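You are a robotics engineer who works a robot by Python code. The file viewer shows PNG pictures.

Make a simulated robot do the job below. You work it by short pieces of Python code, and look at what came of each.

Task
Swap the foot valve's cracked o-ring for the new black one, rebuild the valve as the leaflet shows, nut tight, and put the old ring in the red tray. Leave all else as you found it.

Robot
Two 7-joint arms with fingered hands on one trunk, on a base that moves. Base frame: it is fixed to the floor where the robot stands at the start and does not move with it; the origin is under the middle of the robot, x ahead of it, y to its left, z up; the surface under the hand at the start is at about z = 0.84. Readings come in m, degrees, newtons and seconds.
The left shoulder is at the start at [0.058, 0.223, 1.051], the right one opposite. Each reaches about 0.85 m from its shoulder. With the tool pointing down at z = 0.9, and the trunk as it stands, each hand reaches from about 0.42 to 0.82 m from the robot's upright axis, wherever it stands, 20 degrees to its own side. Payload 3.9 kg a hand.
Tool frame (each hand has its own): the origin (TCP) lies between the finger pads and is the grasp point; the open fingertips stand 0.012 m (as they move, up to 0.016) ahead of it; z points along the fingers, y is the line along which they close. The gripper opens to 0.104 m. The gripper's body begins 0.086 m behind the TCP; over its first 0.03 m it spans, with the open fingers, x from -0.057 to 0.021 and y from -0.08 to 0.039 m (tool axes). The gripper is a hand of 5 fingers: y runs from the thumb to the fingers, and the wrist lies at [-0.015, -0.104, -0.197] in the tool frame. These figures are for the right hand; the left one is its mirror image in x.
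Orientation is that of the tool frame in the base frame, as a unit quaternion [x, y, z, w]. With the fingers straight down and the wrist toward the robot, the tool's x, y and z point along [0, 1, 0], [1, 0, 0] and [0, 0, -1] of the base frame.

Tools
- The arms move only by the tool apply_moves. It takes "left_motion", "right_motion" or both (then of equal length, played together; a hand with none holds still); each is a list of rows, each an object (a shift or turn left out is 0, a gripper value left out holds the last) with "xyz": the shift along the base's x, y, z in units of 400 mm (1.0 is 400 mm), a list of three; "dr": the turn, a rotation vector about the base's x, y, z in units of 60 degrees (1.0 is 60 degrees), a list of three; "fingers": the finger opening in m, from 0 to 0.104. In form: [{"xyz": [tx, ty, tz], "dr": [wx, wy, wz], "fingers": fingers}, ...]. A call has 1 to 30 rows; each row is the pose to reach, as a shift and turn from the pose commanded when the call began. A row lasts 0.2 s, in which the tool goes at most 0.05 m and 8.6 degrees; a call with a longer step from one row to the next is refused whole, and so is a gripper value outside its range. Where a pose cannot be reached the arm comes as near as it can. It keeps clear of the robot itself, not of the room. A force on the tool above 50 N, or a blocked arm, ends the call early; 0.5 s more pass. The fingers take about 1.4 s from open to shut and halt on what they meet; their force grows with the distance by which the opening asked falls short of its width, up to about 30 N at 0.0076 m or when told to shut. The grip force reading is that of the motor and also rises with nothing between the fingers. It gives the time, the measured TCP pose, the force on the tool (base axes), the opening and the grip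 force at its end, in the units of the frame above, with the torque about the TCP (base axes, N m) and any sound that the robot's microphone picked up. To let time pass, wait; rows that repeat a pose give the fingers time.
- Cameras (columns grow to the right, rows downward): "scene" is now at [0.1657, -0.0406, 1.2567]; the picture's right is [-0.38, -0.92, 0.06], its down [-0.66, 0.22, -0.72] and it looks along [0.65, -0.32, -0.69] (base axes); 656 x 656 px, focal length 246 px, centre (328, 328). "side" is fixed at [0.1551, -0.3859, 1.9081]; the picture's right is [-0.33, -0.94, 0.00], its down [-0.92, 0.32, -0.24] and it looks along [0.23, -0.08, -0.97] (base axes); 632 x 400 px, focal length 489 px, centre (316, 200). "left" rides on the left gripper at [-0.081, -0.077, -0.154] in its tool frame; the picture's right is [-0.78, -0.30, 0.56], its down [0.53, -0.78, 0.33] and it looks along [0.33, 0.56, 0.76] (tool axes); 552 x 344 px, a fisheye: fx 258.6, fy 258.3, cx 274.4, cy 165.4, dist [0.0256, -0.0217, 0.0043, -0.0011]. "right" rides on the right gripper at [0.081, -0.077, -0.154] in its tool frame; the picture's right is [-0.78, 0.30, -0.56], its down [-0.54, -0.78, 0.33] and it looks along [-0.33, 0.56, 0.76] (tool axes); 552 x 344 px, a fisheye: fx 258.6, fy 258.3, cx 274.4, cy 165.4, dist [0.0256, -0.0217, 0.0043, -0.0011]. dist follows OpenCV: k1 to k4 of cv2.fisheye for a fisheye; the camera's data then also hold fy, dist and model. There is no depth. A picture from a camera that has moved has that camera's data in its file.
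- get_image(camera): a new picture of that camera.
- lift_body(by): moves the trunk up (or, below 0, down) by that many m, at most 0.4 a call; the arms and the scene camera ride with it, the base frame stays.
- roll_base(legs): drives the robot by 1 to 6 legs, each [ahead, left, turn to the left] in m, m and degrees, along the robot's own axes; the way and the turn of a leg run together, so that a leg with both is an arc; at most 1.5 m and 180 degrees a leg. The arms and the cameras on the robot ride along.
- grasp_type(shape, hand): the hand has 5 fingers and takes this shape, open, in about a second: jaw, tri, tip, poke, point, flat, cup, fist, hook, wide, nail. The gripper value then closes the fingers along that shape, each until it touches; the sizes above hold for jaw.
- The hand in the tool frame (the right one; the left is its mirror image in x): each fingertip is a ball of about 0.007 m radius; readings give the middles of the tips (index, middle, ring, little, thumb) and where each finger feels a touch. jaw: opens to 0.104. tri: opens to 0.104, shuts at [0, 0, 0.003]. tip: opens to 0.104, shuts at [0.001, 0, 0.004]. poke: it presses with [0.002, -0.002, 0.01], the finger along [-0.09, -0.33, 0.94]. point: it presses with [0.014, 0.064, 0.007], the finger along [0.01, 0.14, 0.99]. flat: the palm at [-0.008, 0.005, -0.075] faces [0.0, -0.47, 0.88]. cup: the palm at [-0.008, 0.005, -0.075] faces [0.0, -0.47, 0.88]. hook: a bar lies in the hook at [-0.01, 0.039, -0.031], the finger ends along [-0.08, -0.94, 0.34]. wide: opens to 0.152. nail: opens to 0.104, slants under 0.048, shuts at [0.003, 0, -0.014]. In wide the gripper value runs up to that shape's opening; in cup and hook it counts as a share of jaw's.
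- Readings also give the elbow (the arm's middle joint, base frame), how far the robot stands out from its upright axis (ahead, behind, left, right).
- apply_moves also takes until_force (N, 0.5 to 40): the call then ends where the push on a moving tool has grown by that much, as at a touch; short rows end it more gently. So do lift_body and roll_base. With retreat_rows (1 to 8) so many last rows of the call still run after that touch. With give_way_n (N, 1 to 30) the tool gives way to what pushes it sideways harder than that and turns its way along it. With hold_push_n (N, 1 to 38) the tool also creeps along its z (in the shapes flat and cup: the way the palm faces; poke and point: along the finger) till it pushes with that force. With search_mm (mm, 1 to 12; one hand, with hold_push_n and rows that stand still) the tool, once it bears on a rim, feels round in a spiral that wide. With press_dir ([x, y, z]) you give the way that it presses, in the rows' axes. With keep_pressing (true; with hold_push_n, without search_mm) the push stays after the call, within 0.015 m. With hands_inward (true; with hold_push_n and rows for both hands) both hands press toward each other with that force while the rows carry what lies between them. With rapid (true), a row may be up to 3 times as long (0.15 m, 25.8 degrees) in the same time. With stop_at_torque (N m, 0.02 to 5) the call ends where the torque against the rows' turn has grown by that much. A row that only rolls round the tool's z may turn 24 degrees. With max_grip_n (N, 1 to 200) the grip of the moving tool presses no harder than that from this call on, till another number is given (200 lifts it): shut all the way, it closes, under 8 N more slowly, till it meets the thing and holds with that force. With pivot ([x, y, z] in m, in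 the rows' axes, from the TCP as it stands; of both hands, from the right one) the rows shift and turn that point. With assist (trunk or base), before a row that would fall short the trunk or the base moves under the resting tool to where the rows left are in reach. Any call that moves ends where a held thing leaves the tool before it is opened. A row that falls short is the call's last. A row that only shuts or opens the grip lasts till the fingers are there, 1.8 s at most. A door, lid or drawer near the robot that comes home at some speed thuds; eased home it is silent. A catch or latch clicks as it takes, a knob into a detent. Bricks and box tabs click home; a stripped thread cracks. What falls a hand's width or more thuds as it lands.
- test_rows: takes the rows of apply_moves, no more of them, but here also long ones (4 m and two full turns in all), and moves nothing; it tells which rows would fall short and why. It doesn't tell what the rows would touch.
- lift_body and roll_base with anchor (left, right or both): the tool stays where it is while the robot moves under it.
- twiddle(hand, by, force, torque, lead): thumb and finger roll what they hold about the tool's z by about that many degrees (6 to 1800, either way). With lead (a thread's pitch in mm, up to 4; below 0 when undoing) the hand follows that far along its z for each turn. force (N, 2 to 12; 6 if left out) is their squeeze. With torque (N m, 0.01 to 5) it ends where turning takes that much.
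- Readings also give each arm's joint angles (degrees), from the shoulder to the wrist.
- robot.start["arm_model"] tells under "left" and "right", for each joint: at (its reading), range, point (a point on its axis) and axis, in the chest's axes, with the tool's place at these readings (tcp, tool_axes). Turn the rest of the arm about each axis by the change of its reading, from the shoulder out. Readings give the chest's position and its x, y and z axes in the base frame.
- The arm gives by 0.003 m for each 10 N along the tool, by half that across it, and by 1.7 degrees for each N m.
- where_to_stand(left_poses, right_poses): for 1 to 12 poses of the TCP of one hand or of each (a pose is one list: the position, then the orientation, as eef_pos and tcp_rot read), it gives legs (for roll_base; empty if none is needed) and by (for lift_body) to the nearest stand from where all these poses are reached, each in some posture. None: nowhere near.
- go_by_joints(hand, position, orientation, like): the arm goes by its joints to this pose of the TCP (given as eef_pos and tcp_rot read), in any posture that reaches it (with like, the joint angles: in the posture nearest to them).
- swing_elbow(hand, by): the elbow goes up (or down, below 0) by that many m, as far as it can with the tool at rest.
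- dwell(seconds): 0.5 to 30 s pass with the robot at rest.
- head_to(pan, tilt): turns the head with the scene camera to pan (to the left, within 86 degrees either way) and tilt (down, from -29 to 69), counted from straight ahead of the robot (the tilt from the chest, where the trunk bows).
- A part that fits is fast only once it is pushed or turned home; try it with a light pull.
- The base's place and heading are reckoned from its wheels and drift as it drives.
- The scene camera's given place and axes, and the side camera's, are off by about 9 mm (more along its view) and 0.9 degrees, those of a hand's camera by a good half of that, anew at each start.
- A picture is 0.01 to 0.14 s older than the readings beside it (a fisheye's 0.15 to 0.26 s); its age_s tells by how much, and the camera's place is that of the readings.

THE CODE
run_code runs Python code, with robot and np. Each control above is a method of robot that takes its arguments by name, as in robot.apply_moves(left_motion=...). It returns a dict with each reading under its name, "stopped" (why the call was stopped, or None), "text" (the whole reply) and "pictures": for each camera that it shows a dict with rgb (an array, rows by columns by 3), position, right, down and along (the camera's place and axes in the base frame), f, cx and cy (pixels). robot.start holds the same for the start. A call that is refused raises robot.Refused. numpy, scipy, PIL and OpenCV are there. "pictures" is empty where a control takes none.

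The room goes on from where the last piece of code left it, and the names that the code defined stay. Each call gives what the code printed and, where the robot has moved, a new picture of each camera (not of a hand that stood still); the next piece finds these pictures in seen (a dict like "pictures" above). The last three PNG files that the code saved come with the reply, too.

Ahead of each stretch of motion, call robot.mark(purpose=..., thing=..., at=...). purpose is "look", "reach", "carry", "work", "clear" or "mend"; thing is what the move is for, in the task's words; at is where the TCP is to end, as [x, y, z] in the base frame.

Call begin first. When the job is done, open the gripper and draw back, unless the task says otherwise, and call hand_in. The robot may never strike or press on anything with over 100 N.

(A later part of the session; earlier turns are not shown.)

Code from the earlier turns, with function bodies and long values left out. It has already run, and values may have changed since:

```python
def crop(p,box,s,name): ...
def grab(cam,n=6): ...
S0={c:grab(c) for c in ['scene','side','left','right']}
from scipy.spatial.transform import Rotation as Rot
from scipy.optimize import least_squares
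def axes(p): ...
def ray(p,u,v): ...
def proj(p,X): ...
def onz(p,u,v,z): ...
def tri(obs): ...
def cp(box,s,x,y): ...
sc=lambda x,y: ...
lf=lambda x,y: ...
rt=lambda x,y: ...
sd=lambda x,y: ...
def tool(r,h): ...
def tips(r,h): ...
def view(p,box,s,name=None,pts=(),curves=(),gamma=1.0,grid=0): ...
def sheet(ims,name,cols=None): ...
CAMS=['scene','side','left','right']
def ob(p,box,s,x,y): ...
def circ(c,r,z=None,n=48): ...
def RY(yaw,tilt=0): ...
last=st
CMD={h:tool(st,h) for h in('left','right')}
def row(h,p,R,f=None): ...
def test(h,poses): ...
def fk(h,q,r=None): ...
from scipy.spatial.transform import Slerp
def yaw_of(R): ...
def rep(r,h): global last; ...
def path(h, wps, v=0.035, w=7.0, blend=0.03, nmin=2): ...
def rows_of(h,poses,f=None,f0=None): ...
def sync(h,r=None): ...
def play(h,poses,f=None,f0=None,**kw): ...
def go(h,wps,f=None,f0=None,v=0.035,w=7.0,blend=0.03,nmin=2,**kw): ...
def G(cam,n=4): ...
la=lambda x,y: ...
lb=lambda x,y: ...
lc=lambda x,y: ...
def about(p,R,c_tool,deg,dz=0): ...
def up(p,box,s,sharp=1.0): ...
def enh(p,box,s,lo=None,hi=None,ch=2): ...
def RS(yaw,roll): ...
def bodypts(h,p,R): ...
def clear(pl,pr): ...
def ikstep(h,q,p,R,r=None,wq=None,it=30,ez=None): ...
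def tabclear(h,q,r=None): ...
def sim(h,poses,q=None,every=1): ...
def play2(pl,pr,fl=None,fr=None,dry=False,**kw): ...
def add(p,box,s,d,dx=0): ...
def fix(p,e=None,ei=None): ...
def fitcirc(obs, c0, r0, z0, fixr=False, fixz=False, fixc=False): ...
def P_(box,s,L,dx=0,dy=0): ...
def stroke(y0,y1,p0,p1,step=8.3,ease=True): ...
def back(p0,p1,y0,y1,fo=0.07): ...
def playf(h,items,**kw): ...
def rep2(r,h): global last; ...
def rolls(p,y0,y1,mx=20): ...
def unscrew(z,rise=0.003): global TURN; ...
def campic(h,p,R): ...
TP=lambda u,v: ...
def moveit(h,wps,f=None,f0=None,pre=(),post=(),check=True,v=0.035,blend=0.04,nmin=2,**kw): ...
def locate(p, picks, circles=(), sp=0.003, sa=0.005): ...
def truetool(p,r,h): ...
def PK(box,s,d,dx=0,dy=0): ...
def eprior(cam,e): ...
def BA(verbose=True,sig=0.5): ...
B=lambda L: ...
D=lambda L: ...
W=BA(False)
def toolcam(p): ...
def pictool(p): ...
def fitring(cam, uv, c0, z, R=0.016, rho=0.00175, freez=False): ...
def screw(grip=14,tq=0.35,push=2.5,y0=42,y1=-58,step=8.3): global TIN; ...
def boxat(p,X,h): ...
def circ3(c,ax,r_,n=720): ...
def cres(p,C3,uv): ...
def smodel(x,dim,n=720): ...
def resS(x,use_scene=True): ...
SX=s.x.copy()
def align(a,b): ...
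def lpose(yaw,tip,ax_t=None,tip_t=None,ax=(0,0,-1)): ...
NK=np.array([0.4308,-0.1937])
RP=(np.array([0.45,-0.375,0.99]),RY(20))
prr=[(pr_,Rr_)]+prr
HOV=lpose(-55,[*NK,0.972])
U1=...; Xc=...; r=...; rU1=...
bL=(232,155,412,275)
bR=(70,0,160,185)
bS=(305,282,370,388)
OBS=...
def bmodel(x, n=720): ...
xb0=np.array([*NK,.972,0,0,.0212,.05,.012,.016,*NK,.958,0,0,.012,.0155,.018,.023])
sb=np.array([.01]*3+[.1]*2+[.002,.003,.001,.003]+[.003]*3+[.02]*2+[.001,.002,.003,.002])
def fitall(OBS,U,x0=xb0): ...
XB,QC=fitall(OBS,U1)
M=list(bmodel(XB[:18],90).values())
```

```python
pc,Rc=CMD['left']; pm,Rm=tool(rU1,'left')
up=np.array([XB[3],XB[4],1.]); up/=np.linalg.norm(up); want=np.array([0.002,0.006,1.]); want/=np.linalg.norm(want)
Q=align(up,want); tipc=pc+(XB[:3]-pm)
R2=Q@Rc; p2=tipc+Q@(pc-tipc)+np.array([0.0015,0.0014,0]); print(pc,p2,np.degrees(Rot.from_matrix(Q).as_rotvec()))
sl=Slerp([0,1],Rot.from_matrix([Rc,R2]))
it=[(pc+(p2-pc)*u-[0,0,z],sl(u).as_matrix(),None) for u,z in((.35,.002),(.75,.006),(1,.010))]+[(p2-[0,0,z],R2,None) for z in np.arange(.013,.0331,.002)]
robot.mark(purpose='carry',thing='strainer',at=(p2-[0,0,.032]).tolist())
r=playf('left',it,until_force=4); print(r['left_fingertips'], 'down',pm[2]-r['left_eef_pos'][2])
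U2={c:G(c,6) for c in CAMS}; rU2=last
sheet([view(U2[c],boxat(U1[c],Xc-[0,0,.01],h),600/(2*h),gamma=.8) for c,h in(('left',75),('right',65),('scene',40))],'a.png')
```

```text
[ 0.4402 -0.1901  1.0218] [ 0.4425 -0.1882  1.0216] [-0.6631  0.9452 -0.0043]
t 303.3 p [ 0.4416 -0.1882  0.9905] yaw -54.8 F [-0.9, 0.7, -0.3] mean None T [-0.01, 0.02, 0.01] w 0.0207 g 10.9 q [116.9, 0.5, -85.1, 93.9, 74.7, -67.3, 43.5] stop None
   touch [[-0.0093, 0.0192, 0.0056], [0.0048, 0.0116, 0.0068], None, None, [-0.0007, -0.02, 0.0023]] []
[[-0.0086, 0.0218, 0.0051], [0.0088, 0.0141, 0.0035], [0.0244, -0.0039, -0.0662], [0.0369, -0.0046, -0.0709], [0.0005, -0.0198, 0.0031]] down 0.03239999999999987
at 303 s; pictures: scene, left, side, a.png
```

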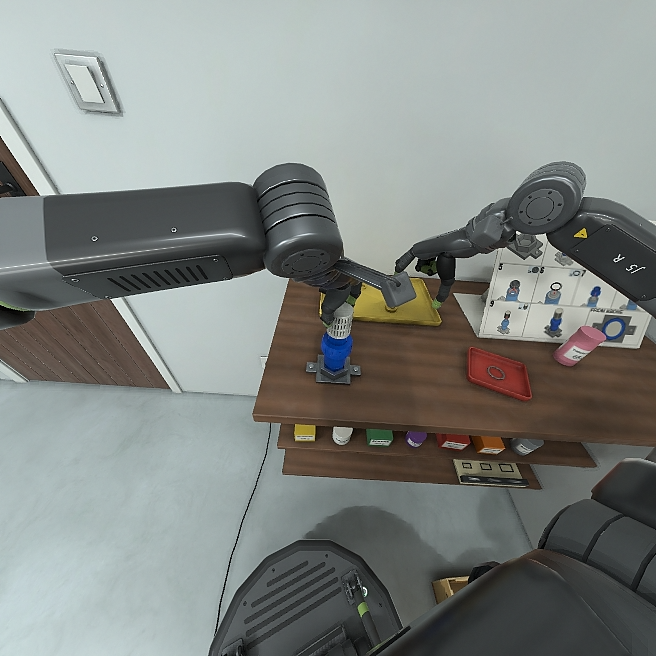

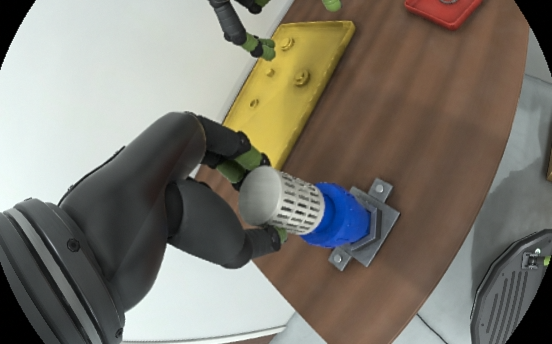

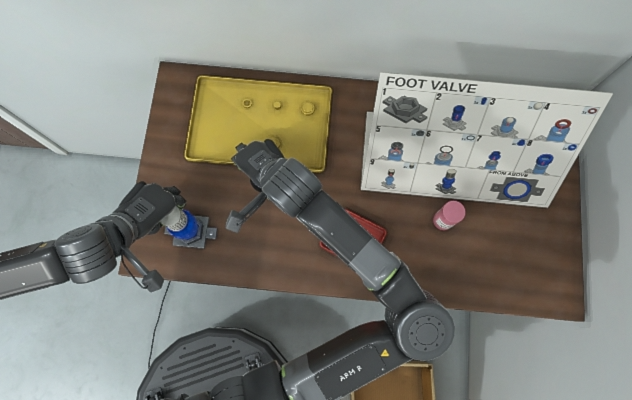

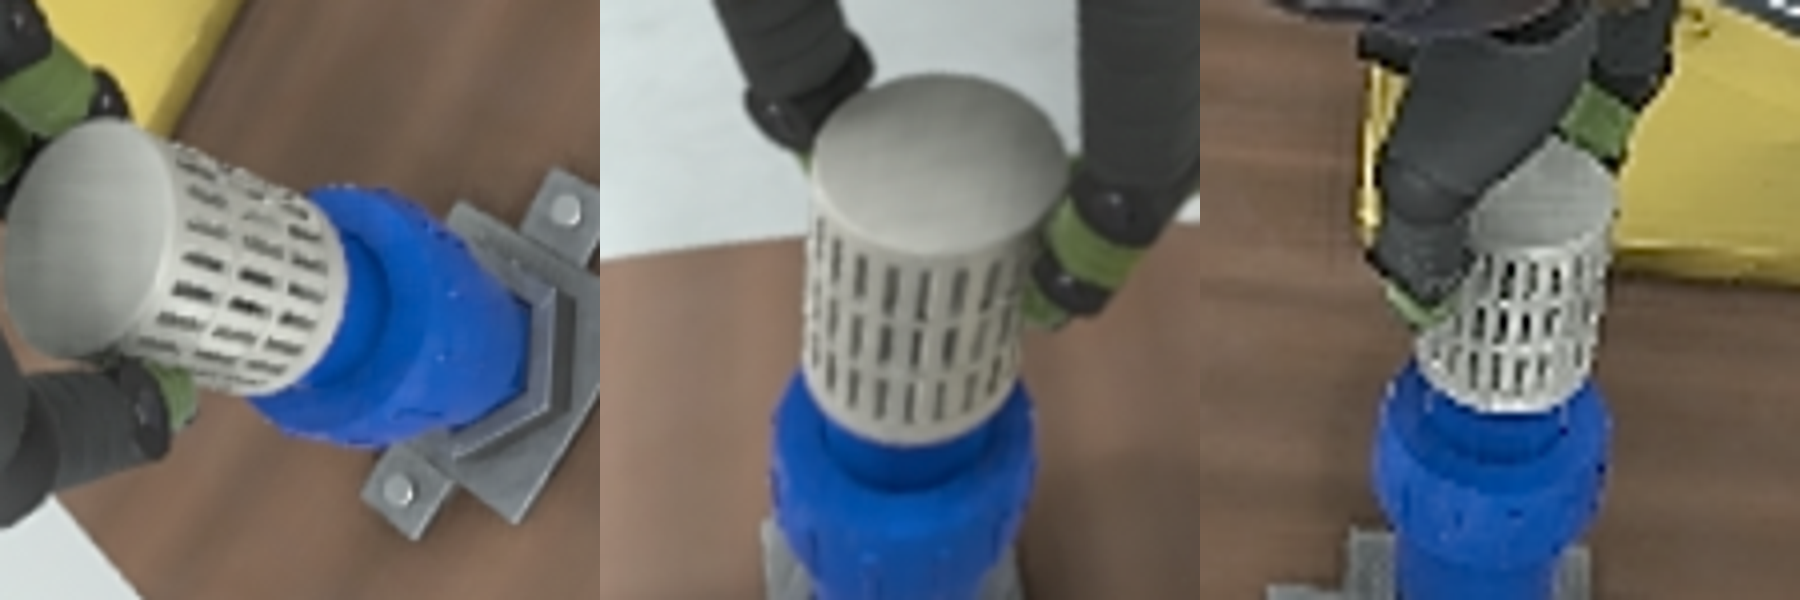

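```python
pc,Rc=CMD['left']
robot.mark(purpose='work',thing='strainer',at=(pc-[0,0,.004]).tolist())
r=playf('left',[(pc-[0,0,z],Rc,None) for z in np.arange(.0012,.0121,.0012)],until_force=18); print(r['text'])
U3={c:G(c,6) for c in CAMS}; rU3=last
sheet([view(U3[c],boxat(U1[c],Xc-[0,0,.01],h),600/(2*h),gamma=.8) for c,h in(('left',75),('right',65),('scene',40))],'a.png')
```

```text
t 305.5 p [ 0.4408 -0.1876  0.9854] yaw -54.7 F [2.2, 0.1, 15.1] mean None T [-0.06, 0.01, 0.04] w 0.0241 g 15.7 q [116.4, 0.7, -85.4, 94.4, 73.5, -66.8, 44.1] stop None
   touch [[-0.0092, 0.0198, 0.0039], [0.0055, 0.0111, 0.0086], None, None, [-0.0012, -0.0182, 0.0027]] ['heard: snap']
time: 305.5
left_eef_pos: [0.4408, -0.1876, 0.9854]
left_tcp_rot: [0.949, 0.305, 0.078, 0.018]
left_ft_force: [2.2, 0.1, 15.1]
left_wrist_torque: [-0.06, 0.01, 0.04]
left_grip_width: 0.0241
left_grip_force: 15.7
left_shape: tri
left_fingertips: [[-0.0088, 0.021, 0.0039], [0.0092, 0.0129, 0.0029], [0.0244, -0.0039, -0.0662], [0.0369, -0.0046, -0.0709], [0.0003, -0.0193, 0.0027]]
left_touch: [[-0.0092, 0.0198, 0.0039], [0.0055, 0.0111, 0.0086], -, -, [-0.0012, -0.0182, 0.0027]]
left_joint angles: [116.4, 0.7, -85.4, 94.4, 73.5, -66.8, 44.1]
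left_elbow: [0.3719, 0.2085, 1.1532]
right_eef_pos: [0.4512, -0.3716, 0.991]
right_tcp_rot: [0.578, 0.816, 0.001, -0.001]
right_ft_force: [-0.1, 0.2, -0.3]
right_wrist_torque: [0.01, 0.03, -0.01]
right_grip_width: 0.0709
right_grip_force: 0.3
right_shape: tri
right_fingertips: [[0.0091, 0.042, 0.004], [-0.0075, 0.0418, 0.0045], [-0.0248, -0.0071, -0.0557], [-0.0355, -0.0088, -0.0618], [0.0001, -0.0431, 0.003]]
right_joint angles: [-34.3, 96.5, 66.0, 112.6, -83.3, 72.0, -169.1]
right_elbow: [0.0994, -0.5465, 1.0898]
left joints allow a turn about the tool's z of: [100.0, -70.0]
trunk travel left (down, up): [-0.18, 0.211]
robot x, y, heading: [0.0007, 0.001, 0.1]
stands out: [0.523, 0.423, 0.277, 0.615]
chest position: [0.0169, -0.0023, 1.0613]
chest axes: [[0.9869, 0.0003, -0.1615], [0.0, 1.0, 0.0019], [0.1615, -0.0018, 0.9869]]
head pan, tilt: [-22.9, 34.9]
heard: snap
stops so far: 1
at 306 s; pictures: scene, left, side, a.png
```

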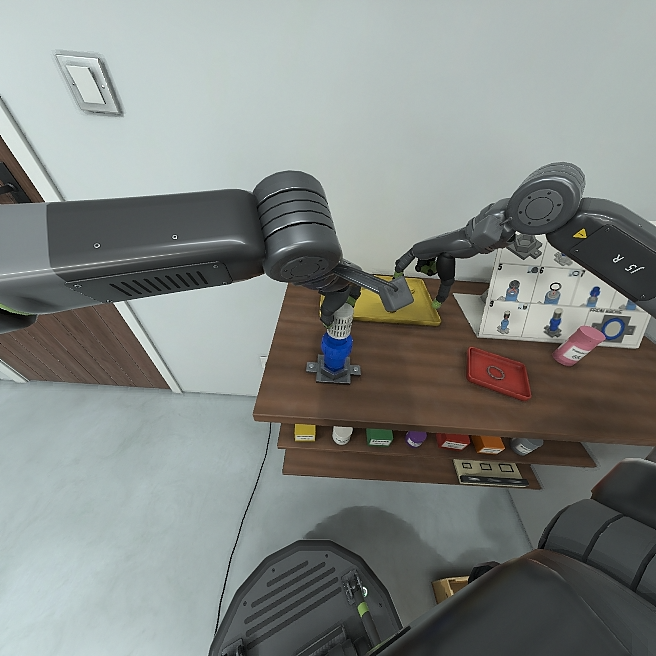

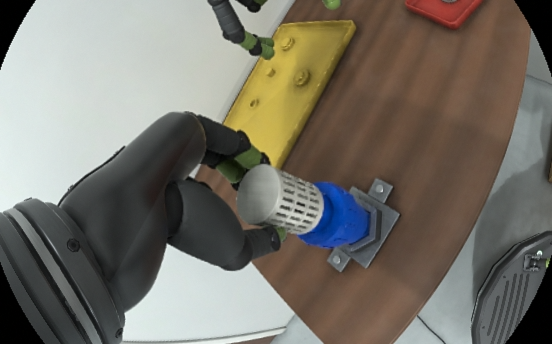

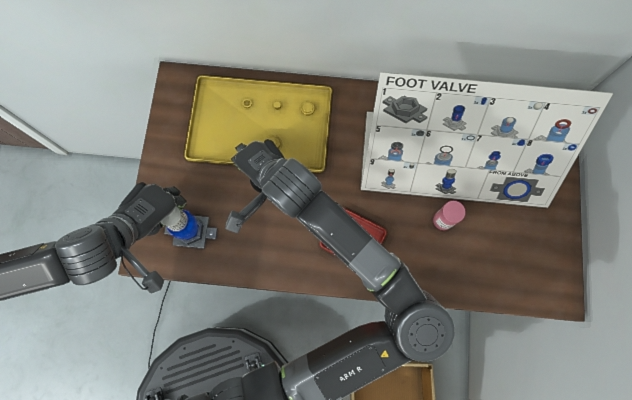

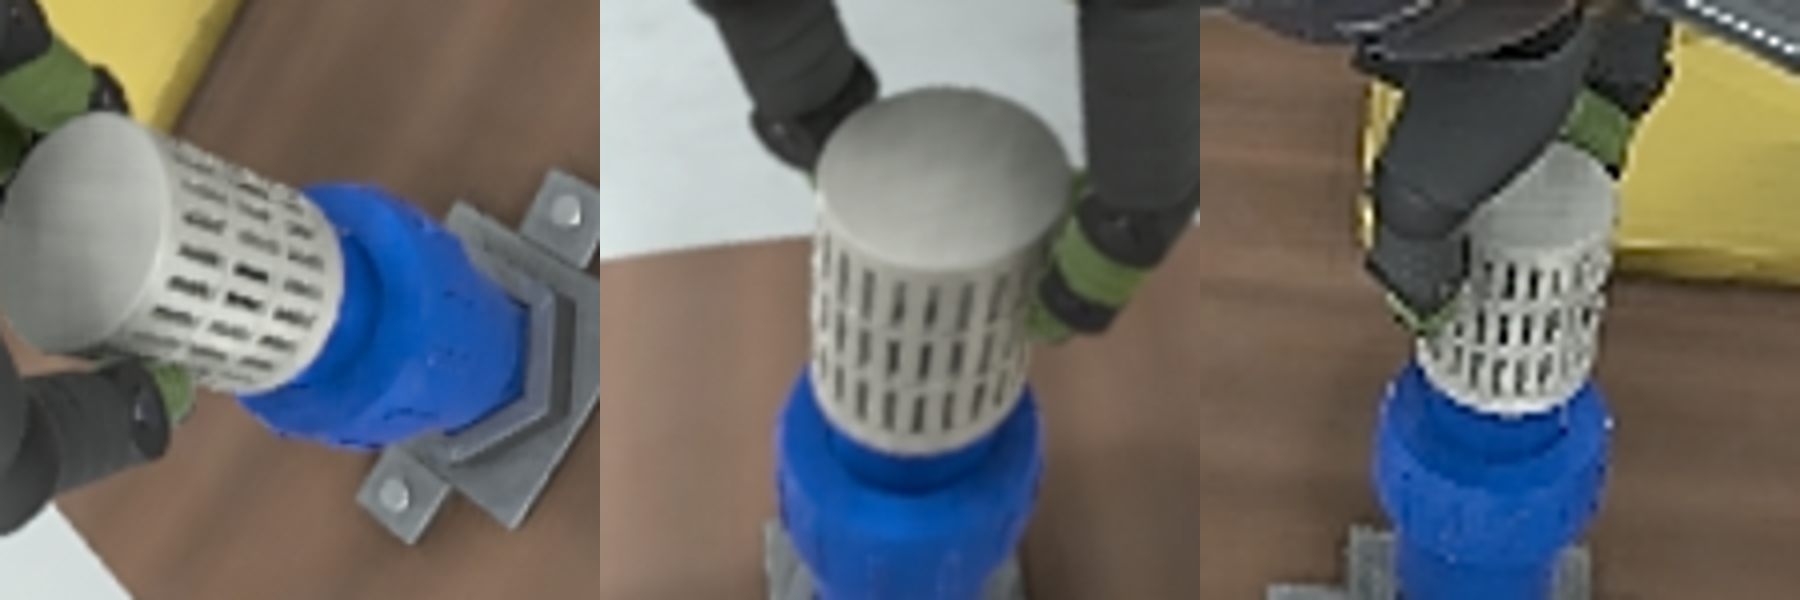

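```python
pc,Rc=CMD['left']; pm,Rm=tool(last,'left'); print(pc,pm)
prel=pc+[0,0,0.0075]
LPARK=(np.array([0.47,-0.01,1.06]),RY(-40))
robot.mark(purpose='clear',thing='strainer',at=LPARK[0].tolist())
r=moveit('left',[(prel+[0,0,.002],Rc),(prel+[0,0,.075],Rc),LPARK],f=0.072,pre=[(pc+[0,0,.004],Rc,None),(prel,Rc,None),(prel,Rc,0.072)],post=[(*LPARK,0.072)],blend=0.025)
U4={c:G(c,8) for c in CAMS}; rU4=last
sheet([view(S0['scene'],(300,285,375,390),8,gamma=.8),view(U4['scene'],(300,285,375,390),8,gamma=.8),view(U4['right'],(65,10,170,190),4.7,gamma=.75)],'a.png')
sheet([view(S0['side'],(110,40,630,330),1.8),view(U4['side'],(110,40,630,330),1.8)],'b.png',1)
```

```text
[ 0.4425 -0.1882  0.9766] [ 0.4408 -0.1876  0.9854]
rows 14 table 0.336 other 0.097 [120.  26. -77. 102.  89. -78.  40.] every row is in reach
t 309.9 p [ 0.4682 -0.0096  1.0606] yaw -39.6 F [-0.5, -0.2, 0.5] mean None T [-0.01, 0.02, 0.04] w 0.071 g 0.0 q [120.8, 27.1, -77.7, 103.1, 89.9, -77.6, 41.3] stop None
   touch None []
at 310 s; pictures: scene, left, side, a.png, b.png
```

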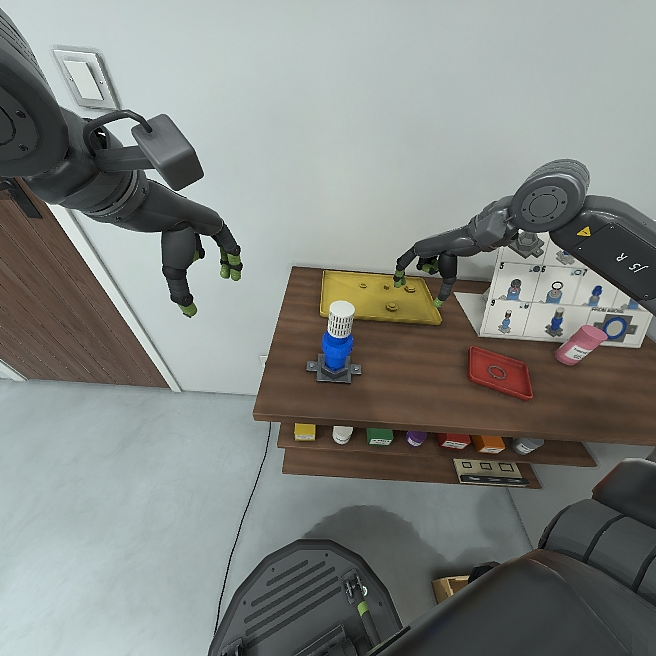

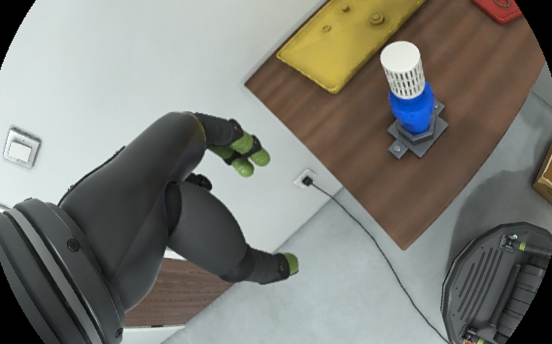

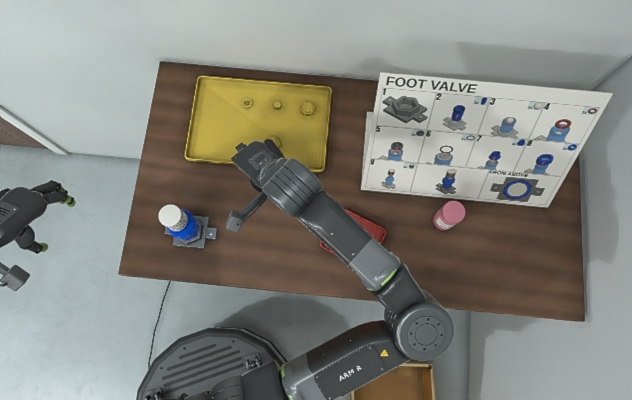

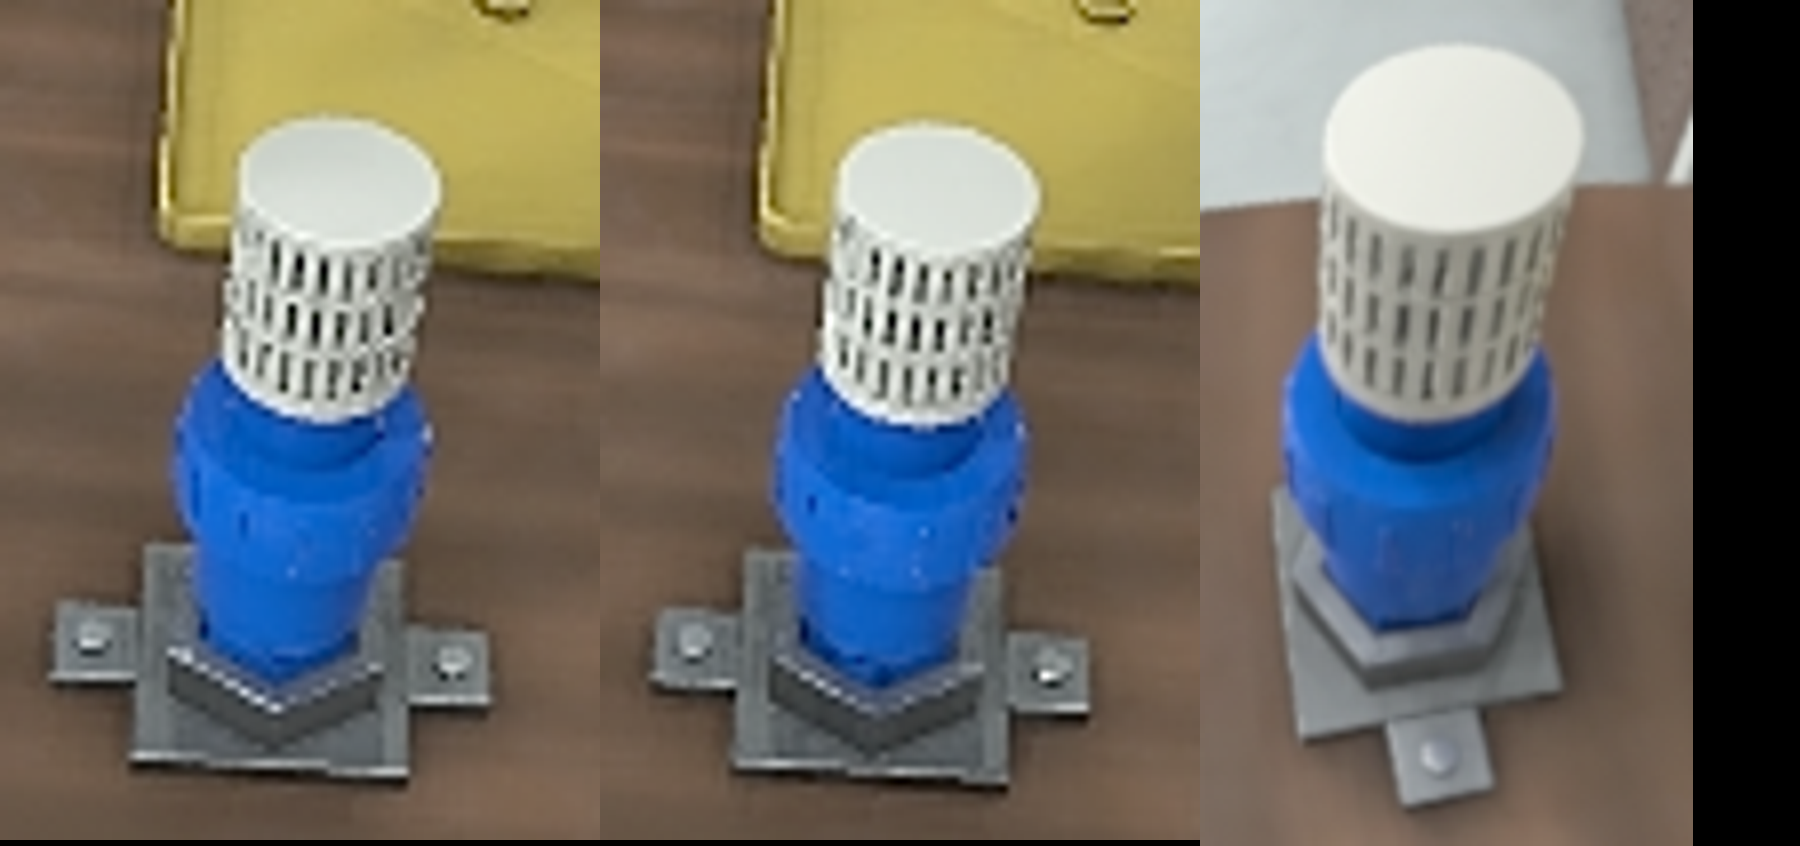

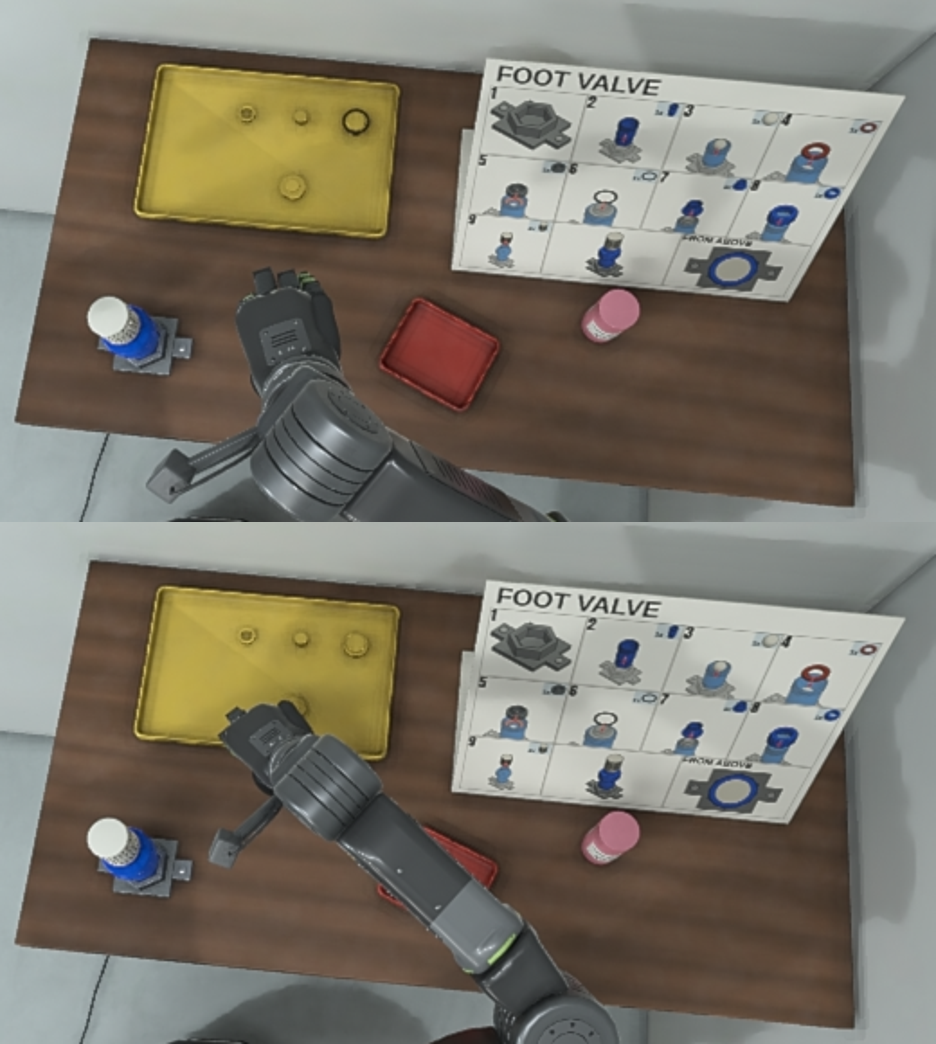

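```python
sheet([view(S0['scene'],(455,335,545,415),7,gamma=.8),view(U4['scene'],(455,335,545,415),7,gamma=.8)],'a.png')
print(last['left_grip_width'],last['right_grip_width'],last['left_eef_pos'],last['right_eef_pos'],last.get('left_touch'),last.get('right_touch'))
```

```text
0.071 0.0709 [0.4682, -0.0096, 1.0606] [0.4518, -0.3722, 0.9908] None None
at 310 s; pictures: a.png
```

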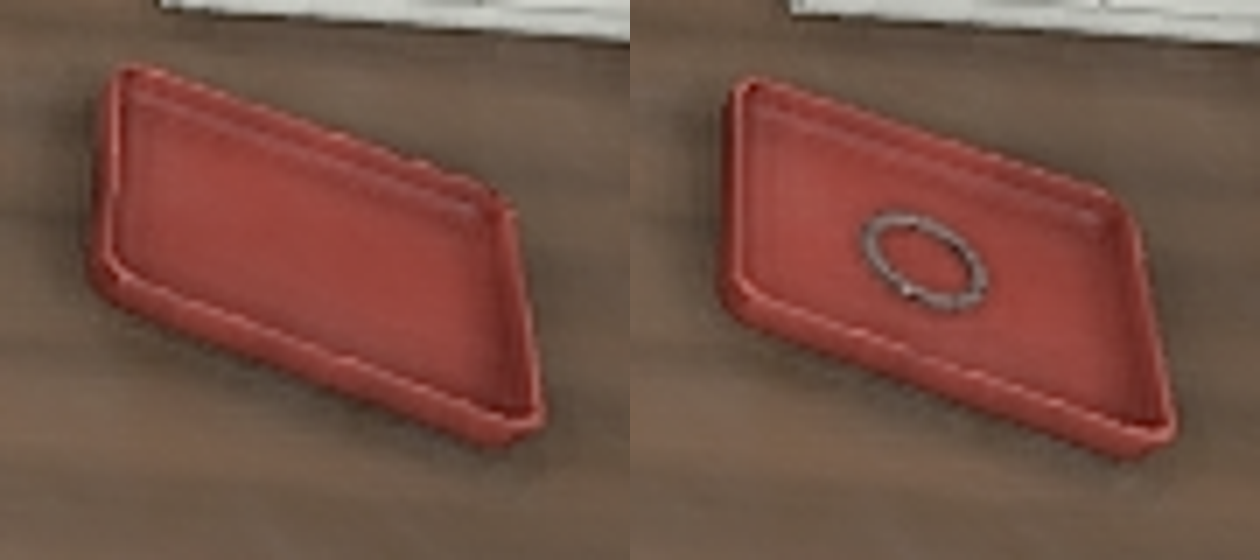

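Request:
hand_in()

```text
Handed in.
```

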